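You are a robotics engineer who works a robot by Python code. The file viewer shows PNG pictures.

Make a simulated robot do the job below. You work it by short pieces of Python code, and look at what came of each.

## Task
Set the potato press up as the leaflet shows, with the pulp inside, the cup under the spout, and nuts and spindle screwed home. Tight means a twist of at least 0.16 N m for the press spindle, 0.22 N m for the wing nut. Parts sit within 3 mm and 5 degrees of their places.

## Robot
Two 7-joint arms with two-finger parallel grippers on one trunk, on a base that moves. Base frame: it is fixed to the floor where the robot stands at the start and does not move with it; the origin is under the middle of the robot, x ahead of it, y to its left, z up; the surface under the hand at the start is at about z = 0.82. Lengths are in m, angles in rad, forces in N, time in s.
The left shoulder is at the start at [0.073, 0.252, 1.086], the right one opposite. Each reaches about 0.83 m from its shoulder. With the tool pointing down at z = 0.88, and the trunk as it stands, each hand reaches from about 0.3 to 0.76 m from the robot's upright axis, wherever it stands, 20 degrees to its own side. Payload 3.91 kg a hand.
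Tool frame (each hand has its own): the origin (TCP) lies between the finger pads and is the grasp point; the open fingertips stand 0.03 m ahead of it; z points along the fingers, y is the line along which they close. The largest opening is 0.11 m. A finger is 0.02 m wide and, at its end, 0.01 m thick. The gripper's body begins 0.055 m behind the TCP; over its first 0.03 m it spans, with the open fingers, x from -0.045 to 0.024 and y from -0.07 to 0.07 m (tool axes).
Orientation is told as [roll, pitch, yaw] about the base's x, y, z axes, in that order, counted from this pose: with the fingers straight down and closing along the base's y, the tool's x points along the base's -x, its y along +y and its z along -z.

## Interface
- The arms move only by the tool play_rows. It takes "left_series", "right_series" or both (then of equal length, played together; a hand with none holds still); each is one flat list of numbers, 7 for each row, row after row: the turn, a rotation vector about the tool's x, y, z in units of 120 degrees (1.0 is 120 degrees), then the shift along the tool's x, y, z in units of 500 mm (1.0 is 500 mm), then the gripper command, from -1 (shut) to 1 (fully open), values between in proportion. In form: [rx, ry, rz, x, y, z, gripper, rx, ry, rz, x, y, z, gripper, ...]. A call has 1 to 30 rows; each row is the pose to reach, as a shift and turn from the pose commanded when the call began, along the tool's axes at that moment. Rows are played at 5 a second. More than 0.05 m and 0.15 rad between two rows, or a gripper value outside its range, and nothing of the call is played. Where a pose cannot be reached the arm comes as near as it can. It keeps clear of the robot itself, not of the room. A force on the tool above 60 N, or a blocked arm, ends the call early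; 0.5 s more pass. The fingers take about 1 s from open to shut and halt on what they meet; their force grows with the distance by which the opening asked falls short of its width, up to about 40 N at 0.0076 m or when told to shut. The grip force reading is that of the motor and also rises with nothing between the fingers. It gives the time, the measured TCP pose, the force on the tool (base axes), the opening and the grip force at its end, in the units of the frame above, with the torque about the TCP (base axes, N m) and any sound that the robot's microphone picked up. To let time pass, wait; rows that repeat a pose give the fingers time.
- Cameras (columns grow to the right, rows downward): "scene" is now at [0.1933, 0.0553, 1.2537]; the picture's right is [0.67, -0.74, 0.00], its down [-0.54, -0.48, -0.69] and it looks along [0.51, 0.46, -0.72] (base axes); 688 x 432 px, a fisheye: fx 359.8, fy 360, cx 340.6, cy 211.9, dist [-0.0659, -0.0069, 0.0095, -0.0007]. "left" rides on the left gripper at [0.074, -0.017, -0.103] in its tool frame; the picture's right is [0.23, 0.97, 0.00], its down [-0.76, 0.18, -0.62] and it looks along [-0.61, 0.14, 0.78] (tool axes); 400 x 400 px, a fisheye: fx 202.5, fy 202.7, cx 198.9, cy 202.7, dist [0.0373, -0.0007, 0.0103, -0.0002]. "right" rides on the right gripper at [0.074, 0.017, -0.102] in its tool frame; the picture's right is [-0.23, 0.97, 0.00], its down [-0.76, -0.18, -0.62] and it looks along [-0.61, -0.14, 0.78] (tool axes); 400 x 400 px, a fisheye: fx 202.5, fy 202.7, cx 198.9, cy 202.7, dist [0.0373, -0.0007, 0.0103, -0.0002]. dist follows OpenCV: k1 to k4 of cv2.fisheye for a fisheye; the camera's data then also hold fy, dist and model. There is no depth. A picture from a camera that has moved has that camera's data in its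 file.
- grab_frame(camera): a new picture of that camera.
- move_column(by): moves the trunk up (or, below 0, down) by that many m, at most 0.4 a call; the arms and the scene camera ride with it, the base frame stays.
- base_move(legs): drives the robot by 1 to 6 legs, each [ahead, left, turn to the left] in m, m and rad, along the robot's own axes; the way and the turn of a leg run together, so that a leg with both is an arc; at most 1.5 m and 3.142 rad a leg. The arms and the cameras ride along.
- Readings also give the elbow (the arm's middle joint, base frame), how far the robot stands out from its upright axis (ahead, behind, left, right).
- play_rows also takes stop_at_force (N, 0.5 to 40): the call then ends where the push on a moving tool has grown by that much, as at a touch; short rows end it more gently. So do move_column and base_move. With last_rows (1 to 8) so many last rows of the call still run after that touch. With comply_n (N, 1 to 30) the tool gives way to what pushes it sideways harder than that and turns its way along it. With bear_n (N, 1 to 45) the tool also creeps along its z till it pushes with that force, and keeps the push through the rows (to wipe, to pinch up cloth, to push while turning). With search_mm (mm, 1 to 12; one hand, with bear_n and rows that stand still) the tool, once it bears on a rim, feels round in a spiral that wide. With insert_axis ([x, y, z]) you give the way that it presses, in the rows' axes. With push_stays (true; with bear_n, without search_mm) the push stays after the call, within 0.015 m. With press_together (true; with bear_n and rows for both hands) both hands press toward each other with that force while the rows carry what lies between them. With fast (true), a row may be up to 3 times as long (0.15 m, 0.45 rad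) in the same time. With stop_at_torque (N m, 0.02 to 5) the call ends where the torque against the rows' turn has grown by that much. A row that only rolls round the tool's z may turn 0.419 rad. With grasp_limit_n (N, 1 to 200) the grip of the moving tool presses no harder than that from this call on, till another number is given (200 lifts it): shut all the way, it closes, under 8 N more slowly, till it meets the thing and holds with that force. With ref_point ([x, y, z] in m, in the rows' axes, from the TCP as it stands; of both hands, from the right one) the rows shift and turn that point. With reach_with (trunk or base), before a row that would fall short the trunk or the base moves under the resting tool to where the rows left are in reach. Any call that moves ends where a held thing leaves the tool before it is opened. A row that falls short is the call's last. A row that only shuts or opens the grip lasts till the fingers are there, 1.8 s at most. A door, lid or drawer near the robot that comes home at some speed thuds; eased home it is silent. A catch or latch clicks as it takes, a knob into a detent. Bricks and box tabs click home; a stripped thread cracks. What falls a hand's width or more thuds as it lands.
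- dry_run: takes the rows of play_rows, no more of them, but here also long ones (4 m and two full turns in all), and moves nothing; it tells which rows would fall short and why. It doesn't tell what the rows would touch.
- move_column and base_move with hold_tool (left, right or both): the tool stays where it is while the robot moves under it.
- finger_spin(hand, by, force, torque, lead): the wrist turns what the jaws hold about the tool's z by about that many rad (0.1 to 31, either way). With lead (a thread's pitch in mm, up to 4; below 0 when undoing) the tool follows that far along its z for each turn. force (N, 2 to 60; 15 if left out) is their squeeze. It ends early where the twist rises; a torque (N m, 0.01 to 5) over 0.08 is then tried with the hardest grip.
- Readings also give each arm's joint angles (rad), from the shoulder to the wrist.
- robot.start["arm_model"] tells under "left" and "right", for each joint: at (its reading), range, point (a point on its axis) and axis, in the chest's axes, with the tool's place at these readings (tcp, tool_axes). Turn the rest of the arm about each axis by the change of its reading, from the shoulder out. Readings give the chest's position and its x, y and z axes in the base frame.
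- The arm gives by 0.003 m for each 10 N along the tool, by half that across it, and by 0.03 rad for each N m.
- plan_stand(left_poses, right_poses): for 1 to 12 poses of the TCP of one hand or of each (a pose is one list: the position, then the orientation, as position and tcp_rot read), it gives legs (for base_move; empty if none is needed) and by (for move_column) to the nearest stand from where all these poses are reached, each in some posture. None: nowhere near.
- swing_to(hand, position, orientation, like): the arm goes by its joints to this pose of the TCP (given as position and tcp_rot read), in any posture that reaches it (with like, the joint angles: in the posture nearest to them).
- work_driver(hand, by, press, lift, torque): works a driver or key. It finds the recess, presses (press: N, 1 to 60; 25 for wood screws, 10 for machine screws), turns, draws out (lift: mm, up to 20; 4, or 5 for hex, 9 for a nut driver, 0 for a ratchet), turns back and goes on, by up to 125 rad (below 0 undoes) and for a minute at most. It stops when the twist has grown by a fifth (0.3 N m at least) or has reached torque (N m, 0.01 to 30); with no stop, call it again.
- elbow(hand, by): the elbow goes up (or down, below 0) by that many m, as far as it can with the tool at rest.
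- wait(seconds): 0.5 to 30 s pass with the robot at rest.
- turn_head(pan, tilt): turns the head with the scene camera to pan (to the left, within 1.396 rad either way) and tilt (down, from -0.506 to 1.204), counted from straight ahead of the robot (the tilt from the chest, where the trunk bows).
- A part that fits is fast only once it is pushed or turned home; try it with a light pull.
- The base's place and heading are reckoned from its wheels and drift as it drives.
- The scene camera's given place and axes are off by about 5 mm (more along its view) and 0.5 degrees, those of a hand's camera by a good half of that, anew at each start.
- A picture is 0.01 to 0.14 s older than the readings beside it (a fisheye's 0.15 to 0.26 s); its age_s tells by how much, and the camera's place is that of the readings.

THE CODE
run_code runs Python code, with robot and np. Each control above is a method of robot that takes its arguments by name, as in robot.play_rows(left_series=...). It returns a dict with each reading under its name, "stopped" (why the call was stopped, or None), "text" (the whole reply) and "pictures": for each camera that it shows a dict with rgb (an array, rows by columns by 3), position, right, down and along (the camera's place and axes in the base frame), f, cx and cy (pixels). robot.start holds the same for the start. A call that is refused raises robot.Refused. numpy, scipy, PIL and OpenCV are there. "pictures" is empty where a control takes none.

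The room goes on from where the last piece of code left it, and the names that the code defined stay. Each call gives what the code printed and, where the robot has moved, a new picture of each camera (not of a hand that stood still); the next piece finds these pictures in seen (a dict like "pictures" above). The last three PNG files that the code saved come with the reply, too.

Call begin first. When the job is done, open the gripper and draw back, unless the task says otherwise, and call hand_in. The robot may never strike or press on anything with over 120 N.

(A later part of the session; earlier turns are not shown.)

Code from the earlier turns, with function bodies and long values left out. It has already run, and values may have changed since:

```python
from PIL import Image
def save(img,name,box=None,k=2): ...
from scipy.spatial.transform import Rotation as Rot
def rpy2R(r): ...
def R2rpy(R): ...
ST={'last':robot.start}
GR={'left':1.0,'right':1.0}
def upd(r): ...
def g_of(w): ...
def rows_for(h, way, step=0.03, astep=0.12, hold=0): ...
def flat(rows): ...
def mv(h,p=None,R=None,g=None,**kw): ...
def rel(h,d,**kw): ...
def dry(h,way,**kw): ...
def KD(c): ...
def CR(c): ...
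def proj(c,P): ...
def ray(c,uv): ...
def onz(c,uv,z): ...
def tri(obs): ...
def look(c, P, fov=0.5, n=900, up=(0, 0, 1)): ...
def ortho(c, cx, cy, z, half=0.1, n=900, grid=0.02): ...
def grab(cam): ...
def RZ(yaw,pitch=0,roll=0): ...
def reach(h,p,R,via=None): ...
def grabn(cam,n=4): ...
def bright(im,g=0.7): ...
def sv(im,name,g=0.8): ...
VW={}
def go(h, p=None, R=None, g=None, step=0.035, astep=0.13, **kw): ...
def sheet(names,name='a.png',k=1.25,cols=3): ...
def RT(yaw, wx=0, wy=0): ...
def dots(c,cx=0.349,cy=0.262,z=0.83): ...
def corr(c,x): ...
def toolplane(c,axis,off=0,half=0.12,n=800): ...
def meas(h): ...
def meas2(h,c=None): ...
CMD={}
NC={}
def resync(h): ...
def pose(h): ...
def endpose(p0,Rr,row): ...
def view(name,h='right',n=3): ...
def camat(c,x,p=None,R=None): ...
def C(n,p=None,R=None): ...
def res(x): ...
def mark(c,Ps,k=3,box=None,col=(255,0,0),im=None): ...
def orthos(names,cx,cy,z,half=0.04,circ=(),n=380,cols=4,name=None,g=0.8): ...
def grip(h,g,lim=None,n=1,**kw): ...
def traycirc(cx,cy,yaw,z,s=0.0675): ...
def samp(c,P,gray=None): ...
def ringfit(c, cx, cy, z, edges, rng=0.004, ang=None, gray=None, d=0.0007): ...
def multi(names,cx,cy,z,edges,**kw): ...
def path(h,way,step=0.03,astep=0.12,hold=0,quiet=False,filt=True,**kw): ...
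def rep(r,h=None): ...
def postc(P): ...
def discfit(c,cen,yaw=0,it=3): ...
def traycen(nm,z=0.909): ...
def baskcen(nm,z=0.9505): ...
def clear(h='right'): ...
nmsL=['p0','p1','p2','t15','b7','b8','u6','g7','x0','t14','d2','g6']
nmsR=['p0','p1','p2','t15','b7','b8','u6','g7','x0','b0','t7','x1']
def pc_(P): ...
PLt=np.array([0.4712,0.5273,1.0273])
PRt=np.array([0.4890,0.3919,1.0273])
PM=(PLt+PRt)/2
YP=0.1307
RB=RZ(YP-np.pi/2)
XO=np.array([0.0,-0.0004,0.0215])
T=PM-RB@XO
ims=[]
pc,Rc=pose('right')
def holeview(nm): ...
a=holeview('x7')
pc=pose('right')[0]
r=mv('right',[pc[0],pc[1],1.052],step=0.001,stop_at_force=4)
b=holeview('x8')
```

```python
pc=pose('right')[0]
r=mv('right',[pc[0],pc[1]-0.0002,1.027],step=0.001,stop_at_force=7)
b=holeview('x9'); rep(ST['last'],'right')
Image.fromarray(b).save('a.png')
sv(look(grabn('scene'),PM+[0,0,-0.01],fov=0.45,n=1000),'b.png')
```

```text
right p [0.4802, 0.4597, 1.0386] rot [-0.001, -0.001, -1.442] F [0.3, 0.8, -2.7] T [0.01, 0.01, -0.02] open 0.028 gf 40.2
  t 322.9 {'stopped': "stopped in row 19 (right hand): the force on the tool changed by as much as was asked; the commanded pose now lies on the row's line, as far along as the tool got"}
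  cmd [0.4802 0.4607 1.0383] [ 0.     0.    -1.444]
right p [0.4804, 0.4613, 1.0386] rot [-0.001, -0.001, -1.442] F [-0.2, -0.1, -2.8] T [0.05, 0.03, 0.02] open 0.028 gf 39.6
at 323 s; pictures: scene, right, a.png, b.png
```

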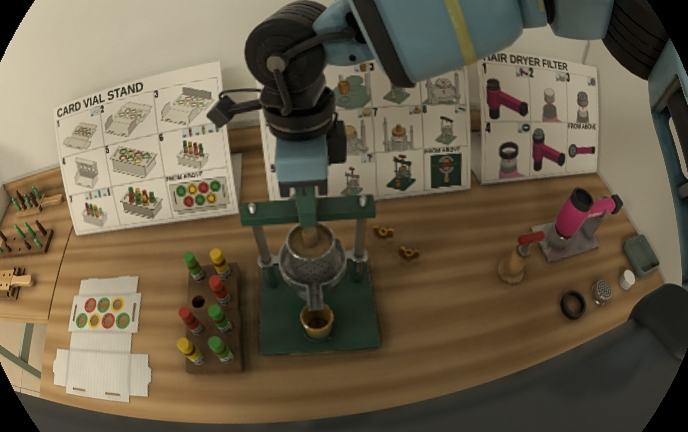

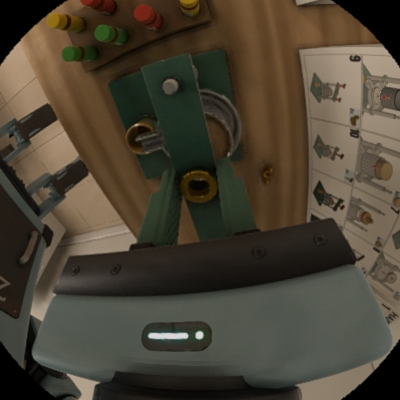

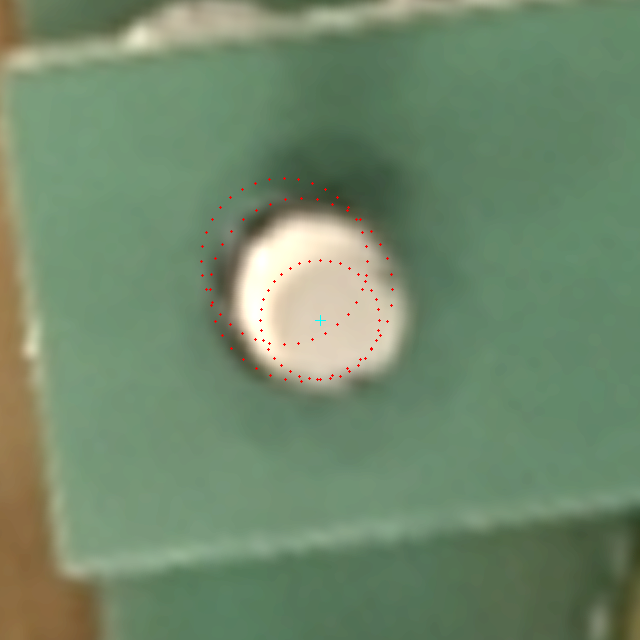

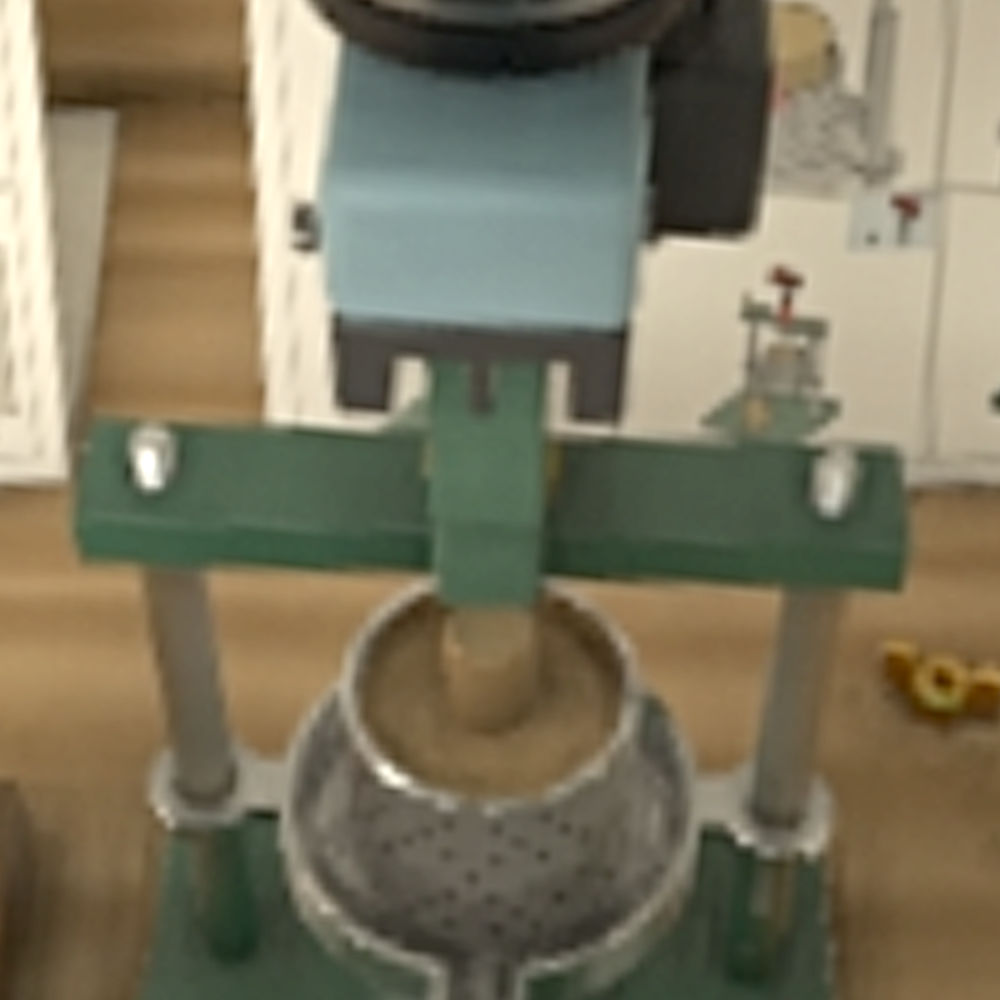

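```python
r=rel('right',[0,0,-0.001],filt=False,hold=1,quiet=True)
r=grip('right',g_of(0.05),n=2)
go('right',pose('right')[0]+[0,0,0.04],step=0.01); view('x10')
go('right',[0.50,0.40,1.10]); view('x11')
go('right',[0.58,0.29,1.10],RZ(-0.7)); go('right',[0.58,0.29,1.0],RZ(-0.7)); view('n0'); clear()
a=orthos(['t0','t1','t4','t5','u0','u1','u2','n0'],0.552,0.305,0.83,0.025,name='a.png')
a=orthos(['t0','t1','t2','t3','u0','u1','t11','n0'],0.598,0.347,0.83,0.025,name='b.png')
```

```text
right p [0.4801, 0.4604, 1.0369] rot [-0.001, -0.001, -1.442] F [0.6, -0.1, -0.1] T [-0.01, 0.03, -0.01] open 0.0499 gf 0.1
  cmd [0.4802 0.4607 1.0373] [ 0.     0.    -1.444]
elbow [0.4167 0.0396 1.2728] wrist [0.581 0.29  1.189] dist to posts [(0.212, 0.0), (0.308, 0.0)] [2.405, 0.588, -2.122, 1.634, -1.225, 1.262, -1.36]
at 331 s; pictures: scene, right, a.png, b.png
```

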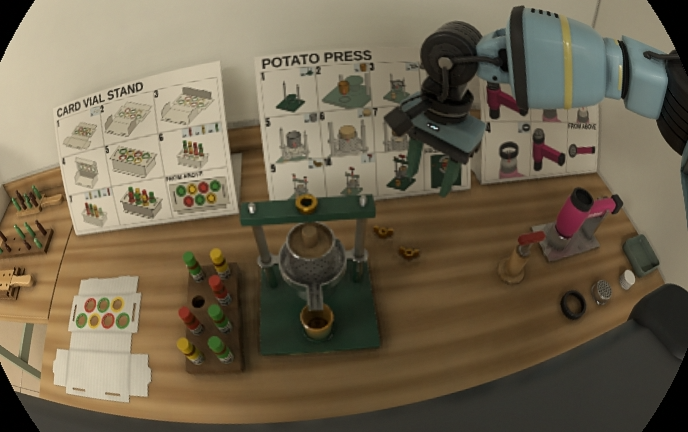

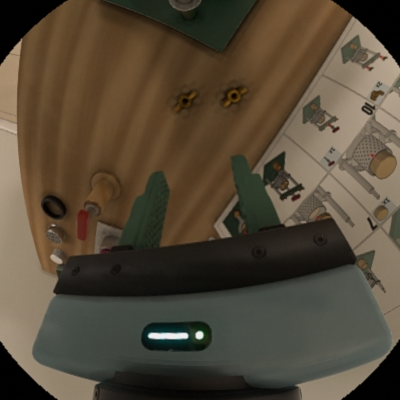

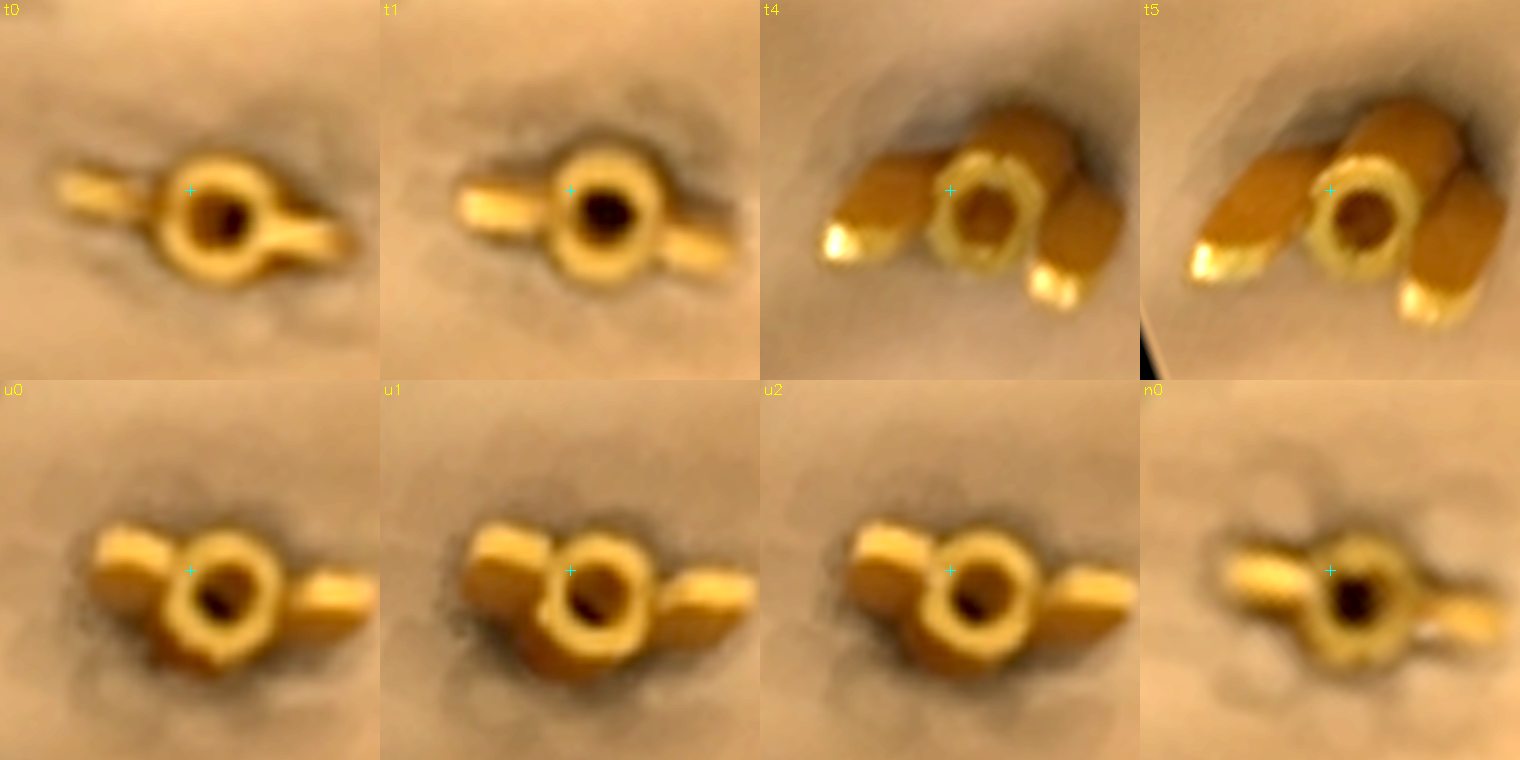

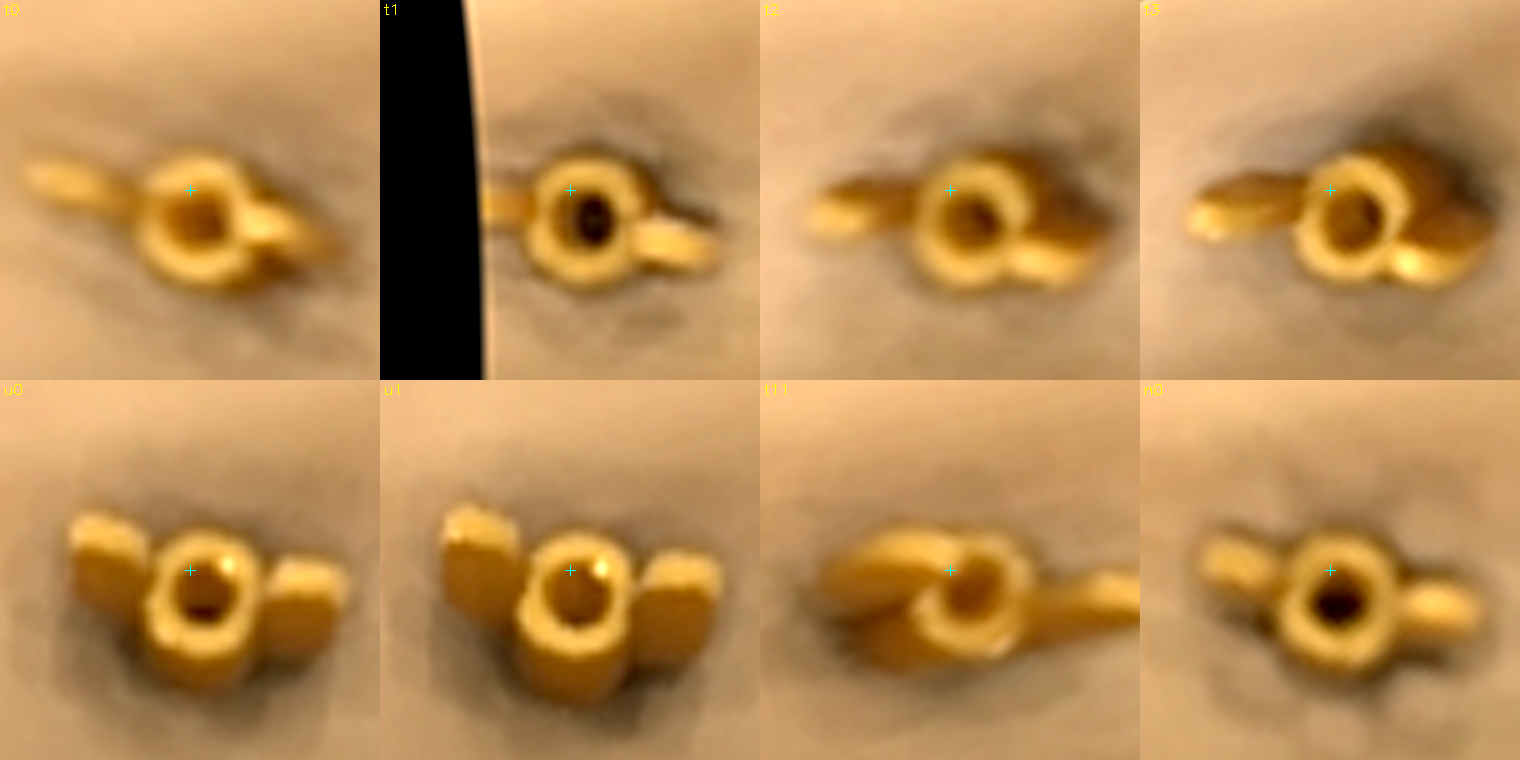

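```python
N1=multi(['t0','t1','t4','t5','u0','u1','u2','n0'],0.5485,0.3007,0.83,[(0.004,1),(0.0083,-1)],rng=0.002)
N2=multi(['t0','t2','t3','u0','u1','n0'],0.5943,0.3453,0.83,[(0.004,1),(0.0083,-1)],rng=0.002)
RN=RZ(-0.17-np.pi/2)
go('right',[N1[0]+0.01,N1[1]-0.03,0.97],RN,g=g_of(0.034)); view('n1')
go('right',[N1[0],N1[1],0.93],RN,step=0.015); r=go('right',[N1[0],N1[1],0.885],RN,step=0.012); c=view('n2'); clear()
b=ringfit(C('n2',*c['cmd']),N1[0],N1[1],0.83,[(0.004,1),(0.0083,-1)],rng=0.002); print(b,c['cmd'][0])
def wingmarks(P,yaw,z): 
    u=np.array([-np.sin(yaw),np.cos(yaw)]); return [(P[0]+k*u[0],P[1]+k*u[1],z,0.0003) for k in (-0.018,-0.012,0.012,0.018)]
orthos([C('n1'),C('n2',*c['cmd'])],b[0],b[1],0.83,0.028,n=700,circ=[(b[0],b[1],0.83,0.004),(b[0],b[1],0.83,0.0083),(b[0],b[1],0.82,0.0083)]+wingmarks(b,-0.17,0.839),name='a.png');
```

```text
[0.5484 0.3008 0.8298] [[-0.1, 0.3], [-0.1, -0.3], [-0.3, -0.1], [0.0, -0.5], [-0.4, -0.3], [-0.1, 0.5], [-0.4, 0.1], [0.0, 0.6]]
[0.594  0.3451 0.8298] [[-0.3, -0.1], [-0.6, -0.4], [-0.7, -0.8], [-0.5, -0.0], [-0.6, 0.9], [-0.2, 0.4]]
elbow [0.4345 0.0505 1.217 ] wrist [0.548 0.301 1.076] dist to posts [(0.119, 0.0), (0.244, 0.0)] [2.215, 0.565, -2.176, 1.723, -1.431, 1.072, -0.152]
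[0.54803999 0.30165246 0.83      ] [0.54840565 0.30070589 0.88509934]
at 337 s; pictures: scene, right, a.png
```

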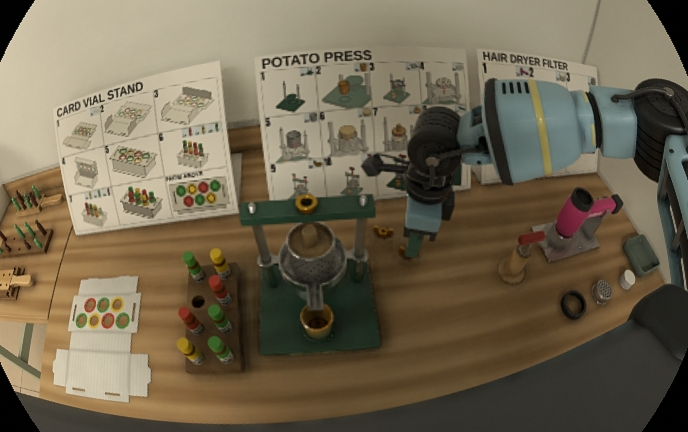

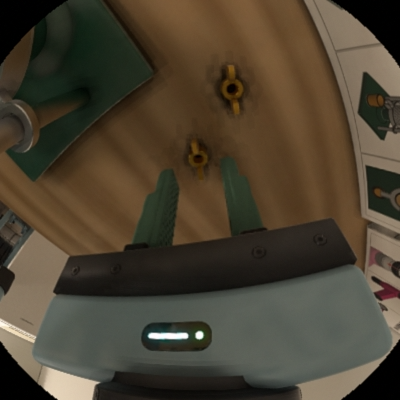

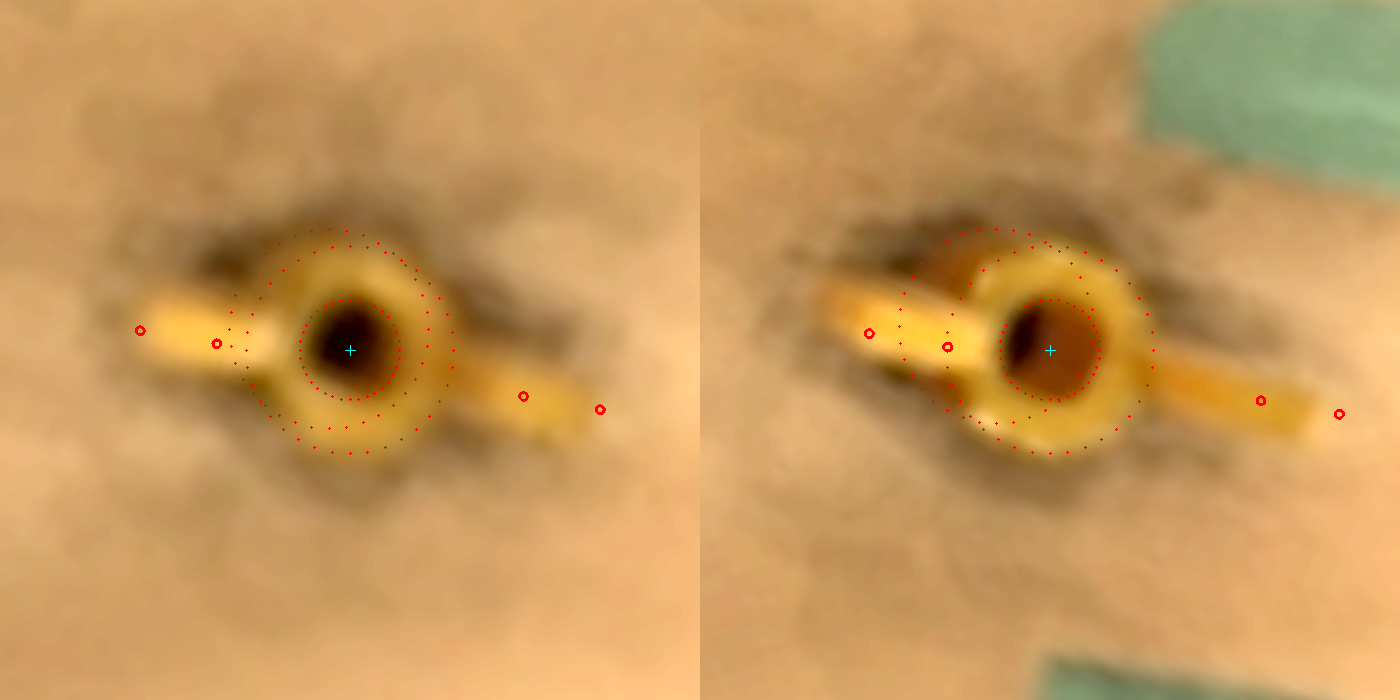

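```python
RN=RZ(-0.19-np.pi/2)
r=mv('right',[0.5481,0.3013,0.8525],RN,step=0.006,stop_at_force=4); clear()
r=grip('right',-1,30,n=3)
r=rel('right',[0,0,0.012],step=0.004,quiet=True)
r=rel('right',[0,0,0.05],step=0.015)
def nutinhand(nm,zt=0.0225):
    c=view(nm); p,R=c['tcp'],c['R']; q=p+R@[0,0,zt]
    b=ringfit(C(nm),q[0],q[1],q[2],[(0.004,1),(0.0083,0)],rng=0.003); o=R.T@(b-p); print('nut in tool',o.round(4))
    return o,orthos([nm],q[0],q[1],q[2],0.028,n=700,circ=[(b[0],b[1],b[2],0.004),(b[0],b[1],b[2],0.0083),(b[0],b[1],b[2]-0.01,0.0083)])
NO,im=nutinhand('n3'); Image.fromarray(im).save('a.png')
```

```text
right p [0.5483, 0.3008, 0.8543] rot [0.001, 0.001, -1.755] F [0.1, 0.7, -0.1] T [0.0, 0.0, -0.04] open 0.0339 gf 0.1
  cmd [0.5482 0.3012 0.8527] [ 0.    0.   -1.76]
elbow [0.4377 0.0598 1.1984] wrist [0.548 0.301 1.044] dist to posts [(0.11, 0.0), (0.24, 0.0)] [2.15, 0.543, -2.192, 1.688, -1.475, 1.026, -0.122]
right p [0.5475, 0.3009, 0.8515] rot [0.001, 0.001, -1.755] F [-0.5, -0.9, -0.2] T [-0.02, 0.01, -0.02] open 0.015 gf 27.2
  cmd [0.5482 0.3012 0.8527] [ 0.    0.   -1.76]
right p [0.5484, 0.3013, 0.9143] rot [0.001, 0.001, -1.755] F [-0.2, 0.1, 0.1] T [0.0, 0.0, -0.01] open 0.015 gf 27.1
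  cmd [0.5481 0.3009 0.9145] [ 0.     0.    -1.758]
nut in tool [-0.0018  0.0024  0.0225]
at 342 s; pictures: scene, right, a.png
```

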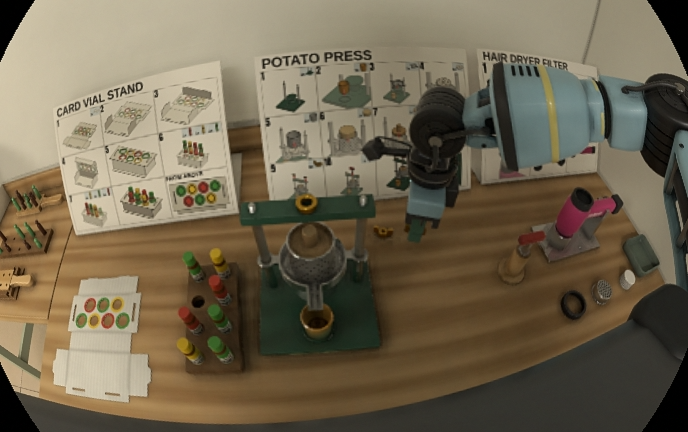

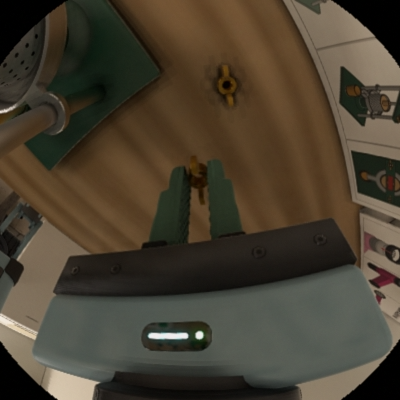

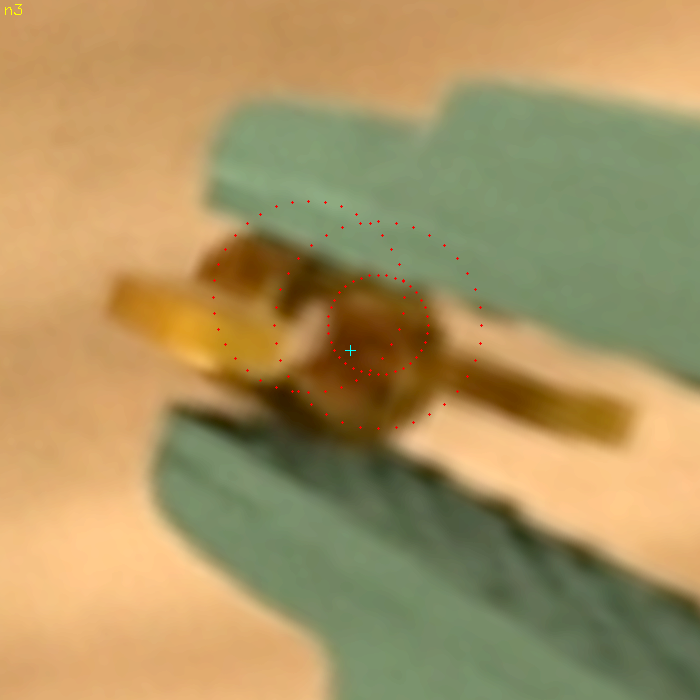

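```python
go('right',[0.545,0.30,1.11]); S=PRt.copy()
def studview(nm,S,half=0.02):
    c=view(nm); p,R=c['cmd']
    return orthos([C(nm,p,R)],p[0],p[1],S[2],half,n=500,circ=[(p[0],p[1],S[2],0.0033),(p[0],p[1],1.0165,0.005)])
ims=[]
r=go('right',[S[0],S[1],1.11],RZ(-2.2)); r=go('right',[S[0],S[1],1.09],RZ(-2.2),step=0.01); ims.append(studview('s1',S)); print(pose('right')[0])
r=go('right',[S[0],S[1],1.09],RZ(-0.65)); ims.append(studview('s2',S)); print(pose('right')[0],r['right_joint angles'],r["right joints allow a turn about the tool's z of"])
r=go('right',[S[0],S[1],1.09],RZ(0.75)); ims.append(studview('s3',S)); print(pose('right')[0],r['right_joint angles'],r["right joints allow a turn about the tool's z of"])
Image.fromarray(np.hstack(ims)).save('a.png')
```

```text
[0.48896988 0.39195415 1.09007423]
[0.48896013 0.3918802  1.08995331] [2.426, 0.442, -1.789, 1.758, -1.183, 1.484, -1.051] [4.538, -1.92]
[0.48897652 0.39185188 1.08991552] [2.313, 0.456, -1.655, 1.759, -1.271, 1.58, -2.405] [5.934, -0.524]
at 353 s; pictures: scene, right, a.png
```

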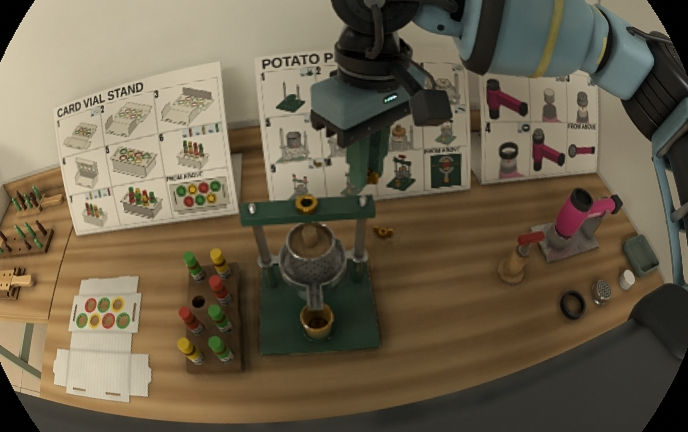

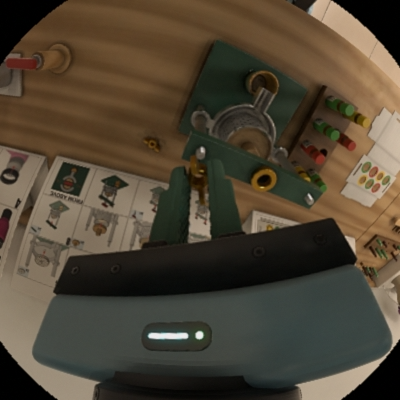

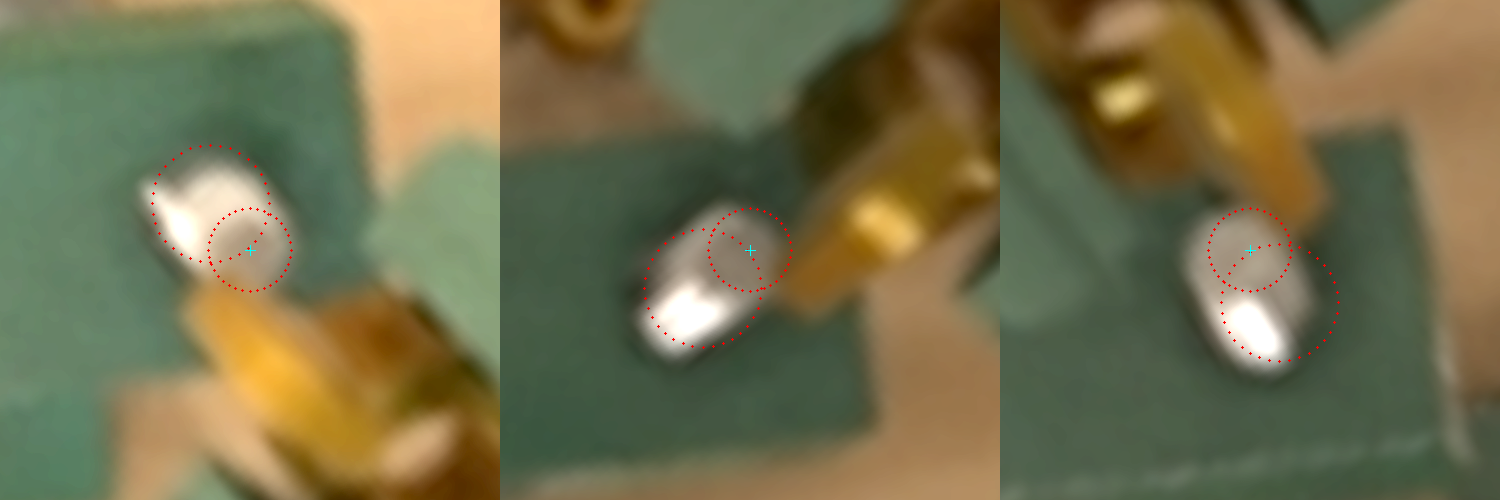

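```python
pc=pose('right')[0]
SR=np.array([pc[0]-0.00025,pc[1]+0.00085])
r=mv('right',[SR[0],SR[1],1.066],RZ(1.1),step=0.006,filt=False)
r=mv('right',[SR[0],SR[1],1.048],step=0.0008,stop_at_force=3,filt=False)
c=view('s4'); rep(ST['last'],'right')
save(bright(c['rgb']),'a.png',(140,120,260,240),k=6)
sv(look(grabn('scene'),PRt,fov=0.2,n=700),'b.png')
```

```text
right p [0.4891, 0.3937, 1.0664] rot [0.001, 0.003, 1.103] F [-0.5, -0.6, -1.2] T [-0.02, 0.01, -0.01] open 0.015 gf 27.4
  cmd [0.4887 0.3927 1.066 ] [0.  0.  1.1]
right p [0.4885, 0.3938, 1.0567] rot [0.001, 0.003, 1.101] F [-0.3, 1.3, -1.3] T [0.04, -0.02, 0.05] open 0.015 gf 27.4
  t 357.3 {'stopped': "stopped in row 14 (right hand): the force on the tool changed by as much as was asked; the commanded pose now lies on the row's line, as far along as the tool got"}
  cmd [0.4887 0.3927 1.056 ] [0.  0.  1.1]
right p [0.4885, 0.3938, 1.0567] rot [0.001, 0.003, 1.101] F [-0.7, 2.2, -1.8] T [0.02, -0.01, -0.01] open 0.015 gf 26.9
at 358 s; pictures: scene, right, a.png, b.png
```

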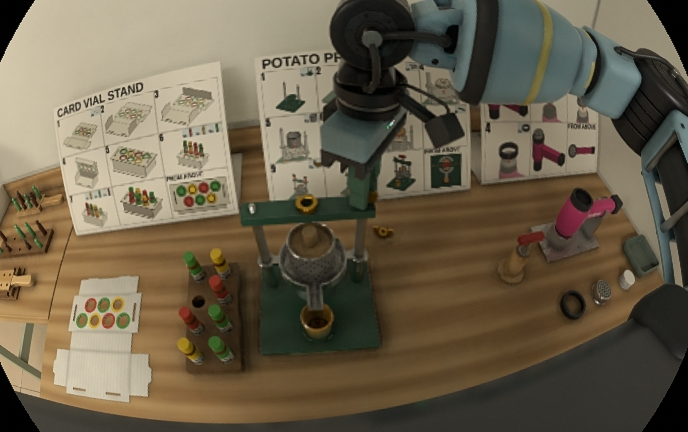

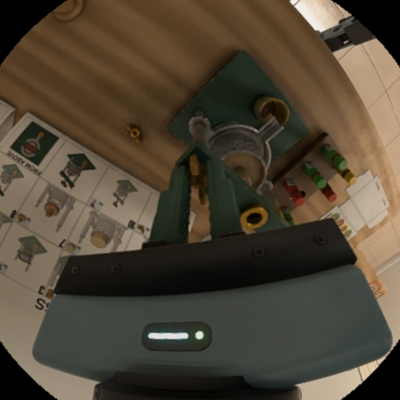

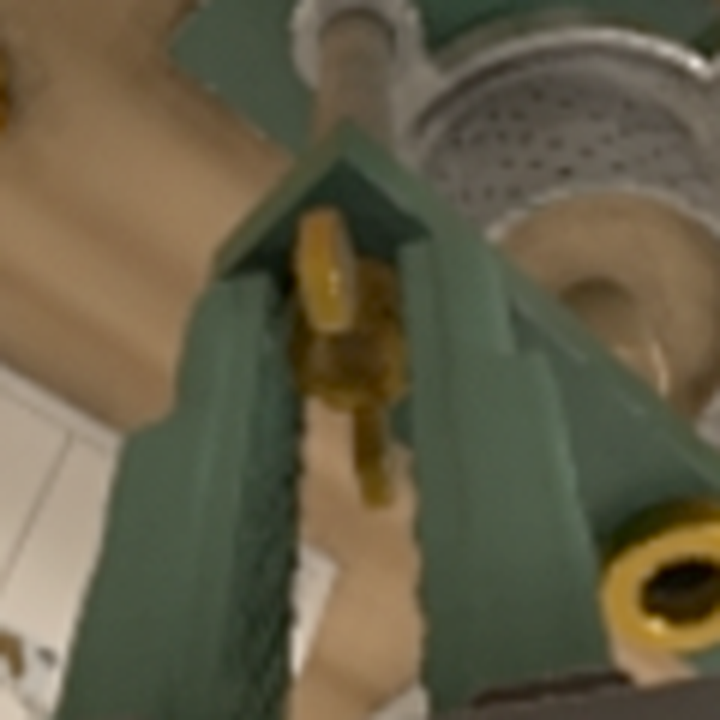

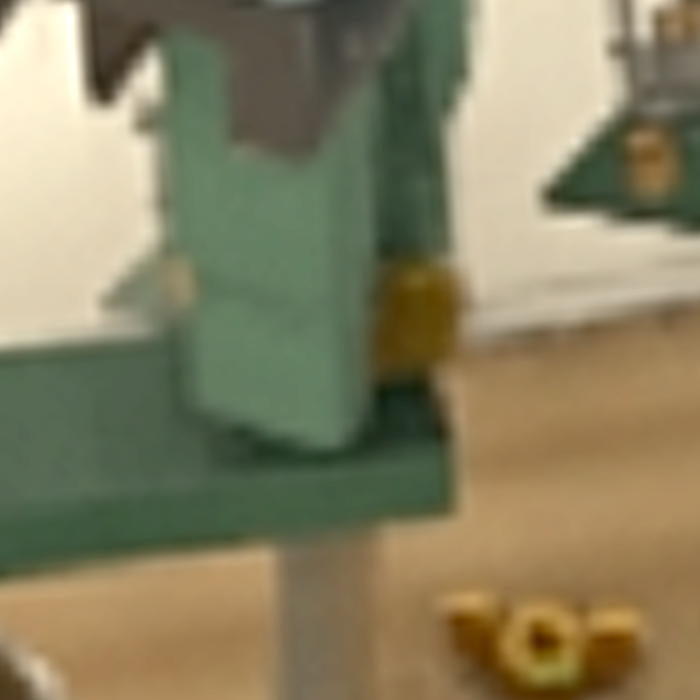

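```python
def spin(h,ang,da=0.25,dz=0.0,g=None,hold=0,quiet=False,**kw):
    n=int(np.ceil(abs(ang)/da-1e-9)); g=GR[h] if g is None else g; p0,Ra=pose(h); n0=NC[h]
    rows=[[0,0,ang*i/n/np.radians(120),0,0,dz*i/n/0.5,g] for i in range(1,n+1)]; rows+=[rows[-1]]*hold
    r=upd(robot.play_rows(**{h+'_series':flat(rows)},**kw)); GR[h]=g
    bad=[k for k in r if 'out of reach' in k]
    p1,R1=endpose(p0,Ra,rows[-1])
    if r['stopped'] or bad or 'bear_n' in kw or 'comply_n' in kw:
        pm,Rm=meas2(h)
        if r['stopped'] or bad:
            a=Rot.from_matrix(Ra.T@Rm).as_rotvec()[2]; R1=Ra@Rot.from_rotvec([0,0,a]).as_matrix()
        p1=np.array([p0[0],p0[1],pm[2]]) if 'comply_n' not in kw else pm
    CMD[h]=(p1,R1)
    if not quiet: rep(r,h); print('  j7',r[h+'_joint angles'][6],'cmd',p1.round(4),R2rpy(R1).round(3))
    return r
def still(h='right',s=0.8):
    r=upd(robot.wait(seconds=s)); print('  still: p',meas2(h)[0].round(4),'yaw',r[h+'_tcp_rot'][2],'F',r[h+'_contact_force'],'T',r[h+'_torque'],'open',r[h+'_opening']); return r
rel('right',[0,0.0003,0],filt=False,quiet=True); still()
r=spin('right',2.8,da=0.2,bear_n=3,stop_at_torque=0.15); still(); print(r['text'])
c=grabn('right'); save(bright(c['rgb']),'a.png',(140,120,260,240),k=6)
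```

```text
still: p [0.4888 0.3934 1.056 ] yaw 1.101 F [0.3, -0.9, 0.3] T [0.0, 0.01, 0.03] open 0.015
right p [0.4884, 0.393, 1.0558] rot [-0.004, -0.001, -1.701] F [0.2, -0.3, 0.3] T [-0.02, -0.02, 0.04] open 0.015 gf 27.4
  j7 0.035 cmd [0.4887 0.393  1.0559] [ 0.   0.  -1.7]
  still: p [0.489  0.3923 1.0559] yaw -1.701 F [-0.1, 0.3, 0.1] T [0.01, 0.0, -0.06] open 0.015
time_s: 362.3
left_position: [0.2713, 0.8359, 1.2222]
left_tcp_rot: [0.0, -0.003, 0.191]
left_contact_force: [0.5, -0.6, -0.1]
left_torque: [0.02, -0.02, 0.02]
left_opening: 0.11
left_grasp_force: 0.0
left_joint angles: [0.538, 2.152, 0.302, 2.009, 2.279, -1.67, 0.531]
left_elbow: [-0.0228, 0.9155, 1.3611]
right_position: [0.4884, 0.393, 1.0558]
right_tcp_rot: [-0.004, -0.001, -1.701]
right_contact_force: [0.2, -0.3, 0.3]
right_torque: [-0.02, -0.02, 0.04]
right_opening: 0.015
right_grasp_force: 27.4
right_joint angles: [2.332, 0.45, -1.773, 1.785, -1.269, 1.463, 0.035]
right_elbow: [0.4313, 0.0888, 1.2708]
right joints allow a turn about the tool's z of: [3.316, -2.967]
trunk travel left (down, up): [-0.429, 0.085]
robot x, y, heading: [0.0143, 0.3874, 0.191]
stands out: [0.527, 0.28, 0.606, 0.436]
chest position: [0.0527, 0.3954, 1.176]
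chest axes: [[0.9005, 0.1728, -0.3991], [-0.1884, 0.9821, 0.0], [0.392, 0.0752, 0.9169]]
head pan, tilt: [-0.152, 0.852]
at 363 s; pictures: scene, right, a.png
```

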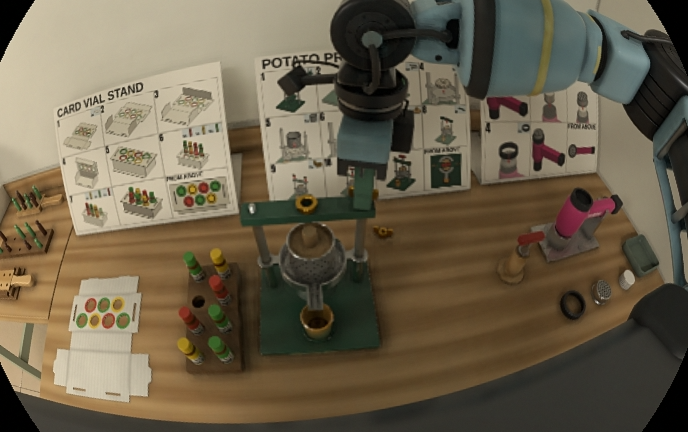

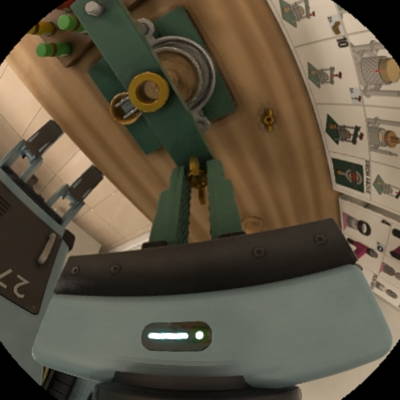

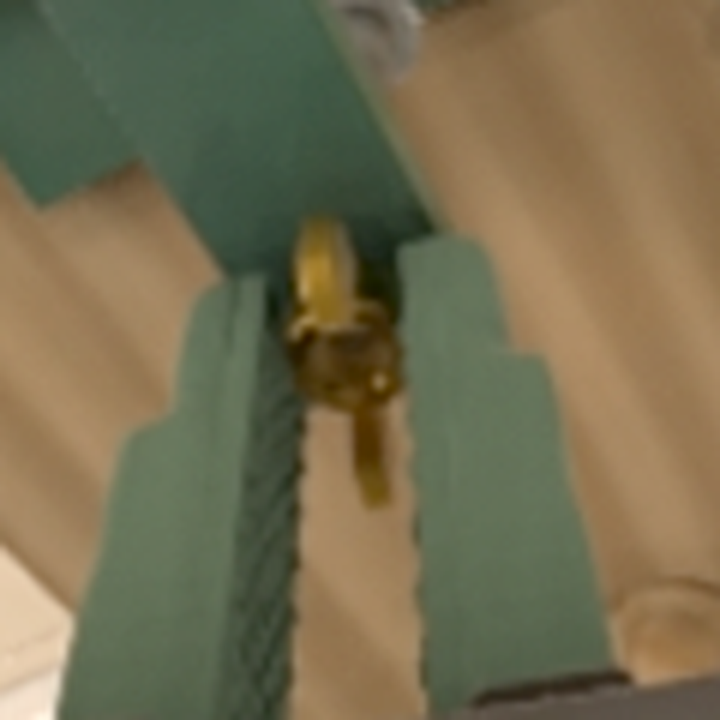

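```python
r=spin('right',2.8,da=0.2,bear_n=4,stop_at_torque=0.15); still()
pc=pose('right')[0]
r=mv('right',pc+[0,0,0.002],step=0.0005,filt=False,hold=2); still()
r=mv('right',pc,step=0.001,filt=False,hold=1); still()
c=grabn('right'); save(bright(c['rgb']),'a.png',(140,120,260,240),k=6)
sv(look(grabn('scene'),PRt,fov=0.2,n=700),'b.png')
```

```text
right p [0.4881, 0.3944, 1.0559] rot [0.0, 0.001, 1.781] F [0.2, -0.5, 5.3] T [-0.1, 0.02, 0.04] open 0.015 gf 26.9
  j7 2.766 cmd [0.4887 0.393  1.0554] [0.    0.    1.783]
  still: p [0.4886 0.3932 1.0554] yaw 1.781 F [0.6, 0.1, 4.1] T [-0.02, 0.03, 0.0] open 0.015
right p [0.4881, 0.3944, 1.0559] rot [0.002, 0.0, 1.783] F [0.7, 3.4, 0.5] T [-0.02, 0.05, -0.01] open 0.015 gf 27.4
  cmd [0.4887 0.393  1.0574] [0.    0.    1.783]
  still: p [0.4888 0.3933 1.0553] yaw 1.783 F [-0.1, 3.8, 0.1] T [0.05, 0.09, -0.04] open 0.015
right p [0.4882, 0.3944, 1.0559] rot [0.004, -0.001, 1.784] F [-2.8, 1.6, 5.2] T [-0.01, 0.08, -0.03] open 0.015 gf 27.3
  cmd [0.4887 0.393  1.0554] [0.    0.    1.783]
  still: p [0.4888 0.3934 1.0552] yaw 1.784 F [-1.5, 1.6, 5.6] T [0.0, 0.08, 0.04] open 0.015
at 371 s; pictures: scene, right, a.png, b.png
```

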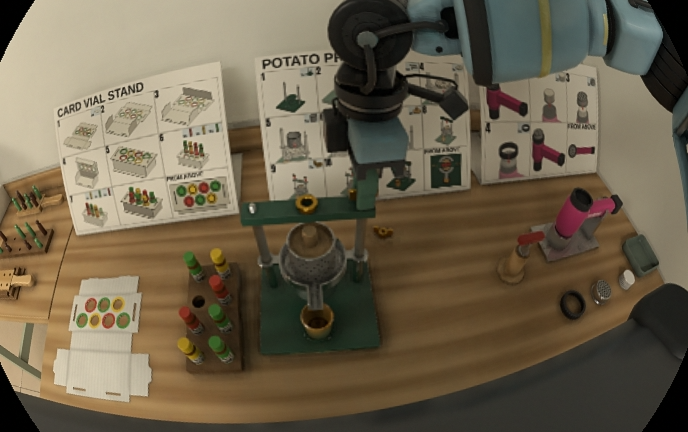

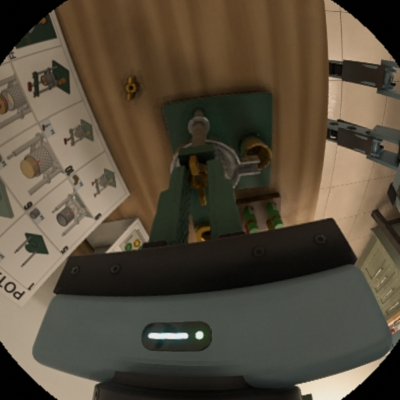

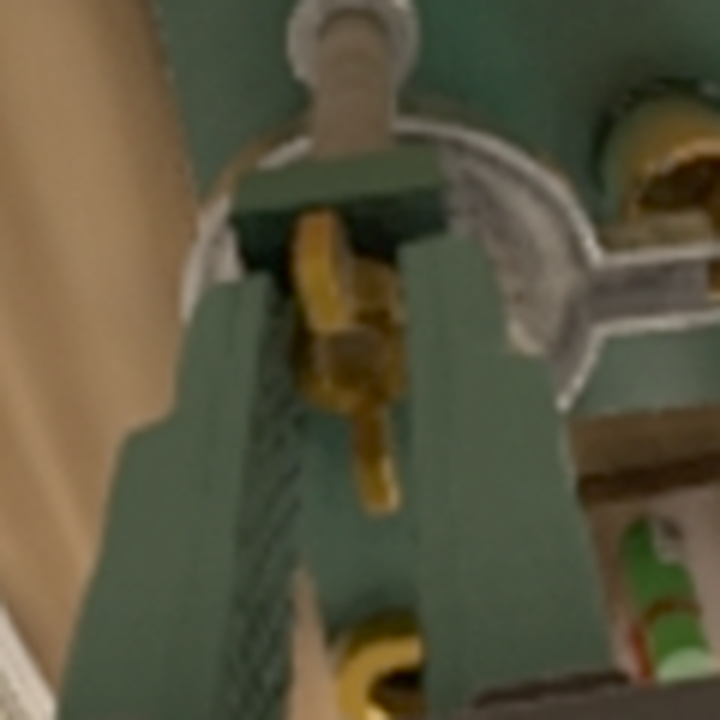

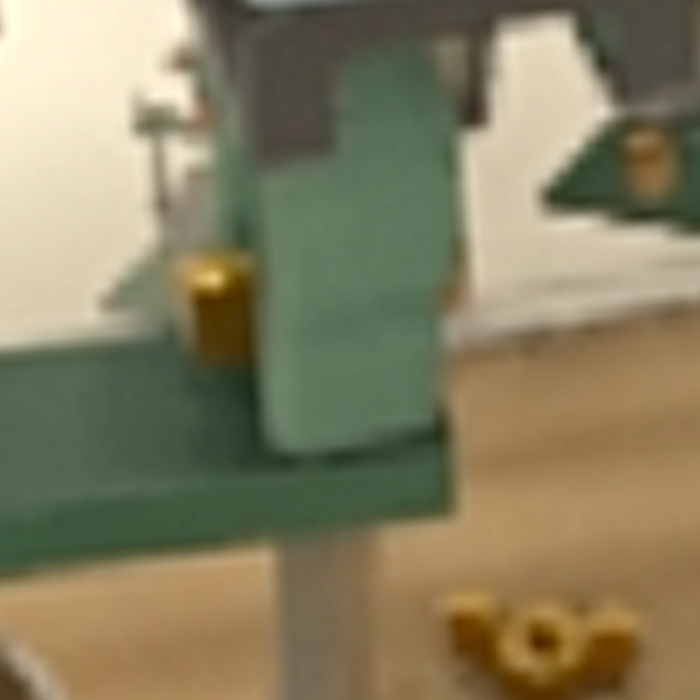

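```python
pc=pose('right')[0]
r=mv('right',pc+[0,0,0.004],step=0.0007,filt=False,hold=2); still()
r=mv('right',pc+[0,0,0.001],step=0.001,filt=False,hold=1); still()
```

```text
right p [0.4882, 0.3944, 1.0559] rot [0.006, -0.001, 1.784] F [-3.4, 1.1, -5.0] T [0.04, 0.01, -0.04] open 0.015 gf 27.2
  cmd [0.4887 0.393  1.0594] [0.    0.    1.783]
  still: p [0.4884 0.3933 1.0558] yaw 1.784 F [-3.0, 1.2, -4.4] T [0.06, 0.03, 0.02] open 0.015
right p [0.4881, 0.3943, 1.0559] rot [0.004, -0.003, 1.784] F [-0.5, 2.6, -0.5] T [0.03, 0.1, -0.01] open 0.015 gf 27.6
  cmd [0.4887 0.393  1.0564] [0.    0.    1.783]
  still: p [0.4884 0.3932 1.0557] yaw 1.784 F [0.0, 2.6, -0.6] T [0.02, 0.06, -0.03] open 0.015
at 375 s; pictures: scene
```

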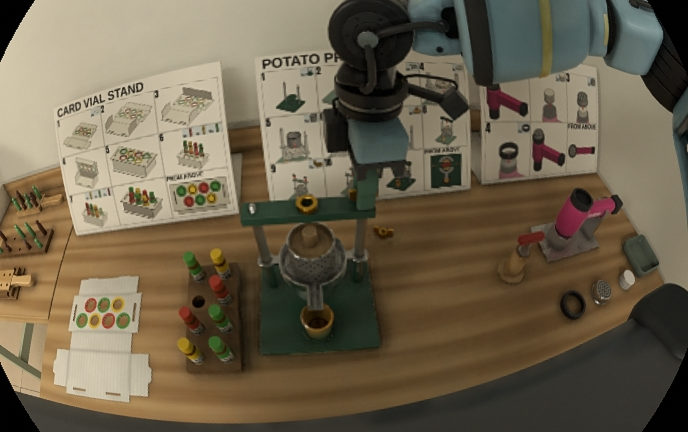

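```python
LOG=[]
def stroke(fw=np.pi,back=np.pi,wo=0.047,lim=30,tq=0.15,bear=3,da=0.25):
    r=grip('right',g_of(wo),n=2,quiet=True)
    r=spin('right',-back,da=0.4,quiet=True,hold=1)
    if r['stopped'] or [k for k in r if 'out of reach' in k]: rep(r,'right'); raise RuntimeError('back')
    r=grip('right',-1,lim,n=2,quiet=True); w=r['right_opening']; F0=r['right_contact_force']
    r=spin('right',fw,da=da,bear_n=bear,stop_at_torque=tq,quiet=True)
    z=pose('right')[0][2]; LOG.append(z)
    print('w',w,'F0',F0,'| z %.4f'%z,'F',r['right_contact_force'],'T',r['right_torque'],'j7',r['right_joint angles'][6],'w',r['right_opening'],r['stopped'],[ (k,r[k]) for k in r if 'sound' in k or 'out of reach' in k or 'heard' in k])
    return r
CMD['right']=(np.array([0.4886,0.3933,1.0564]),pose('right')[1]) if False else CMD['right']
r=stroke(fw=2.3)
for i in range(4):
    if r['stopped']: break
    r=stroke()
c=grabn('right'); save(bright(c['rgb']),'a.png',(140,120,260,240),k=6)
sv(look(grabn('scene'),PRt,fov=0.2,n=700),'b.png')
```

```text
w 0.0151 F0 [-0.1, -0.3, 0.5] | z 1.0550 F [0.6, -1.1, 5.1] T [0.05, 0.01, 0.0] j7 1.991 w 0.0151 None []
w 0.0149 F0 [0.5, -0.2, -0.7] | z 1.0521 F [0.5, -0.1, 2.8] T [0.0, 0.04, -0.01] j7 2.018 w 0.0149 None []
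w 0.0147 F0 [0.1, 0.0, 0.5] | z 1.0504 F [2.3, 0.7, 2.6] T [-0.01, 0.03, 0.06] j7 2.037 w 0.0147 None []
w 0.0149 F0 [-0.4, -0.6, -0.1] | z 1.0493 F [2.5, -0.1, 4.2] T [-0.02, 0.02, 0.02] j7 2.051 w 0.0149 None []
w 0.0237 F0 [19.7, -20.0, 2.7] | z 1.0475 F [14.9, -16.5, -0.1] T [-0.23, -0.2, 0.06] j7 -1.0 w 0.0119 stopped in row 2 (right hand): the torque grew by the amount asked; the commanded pose is now the measured one []
at 413 s; pictures: scene, right, a.png, b.png
```

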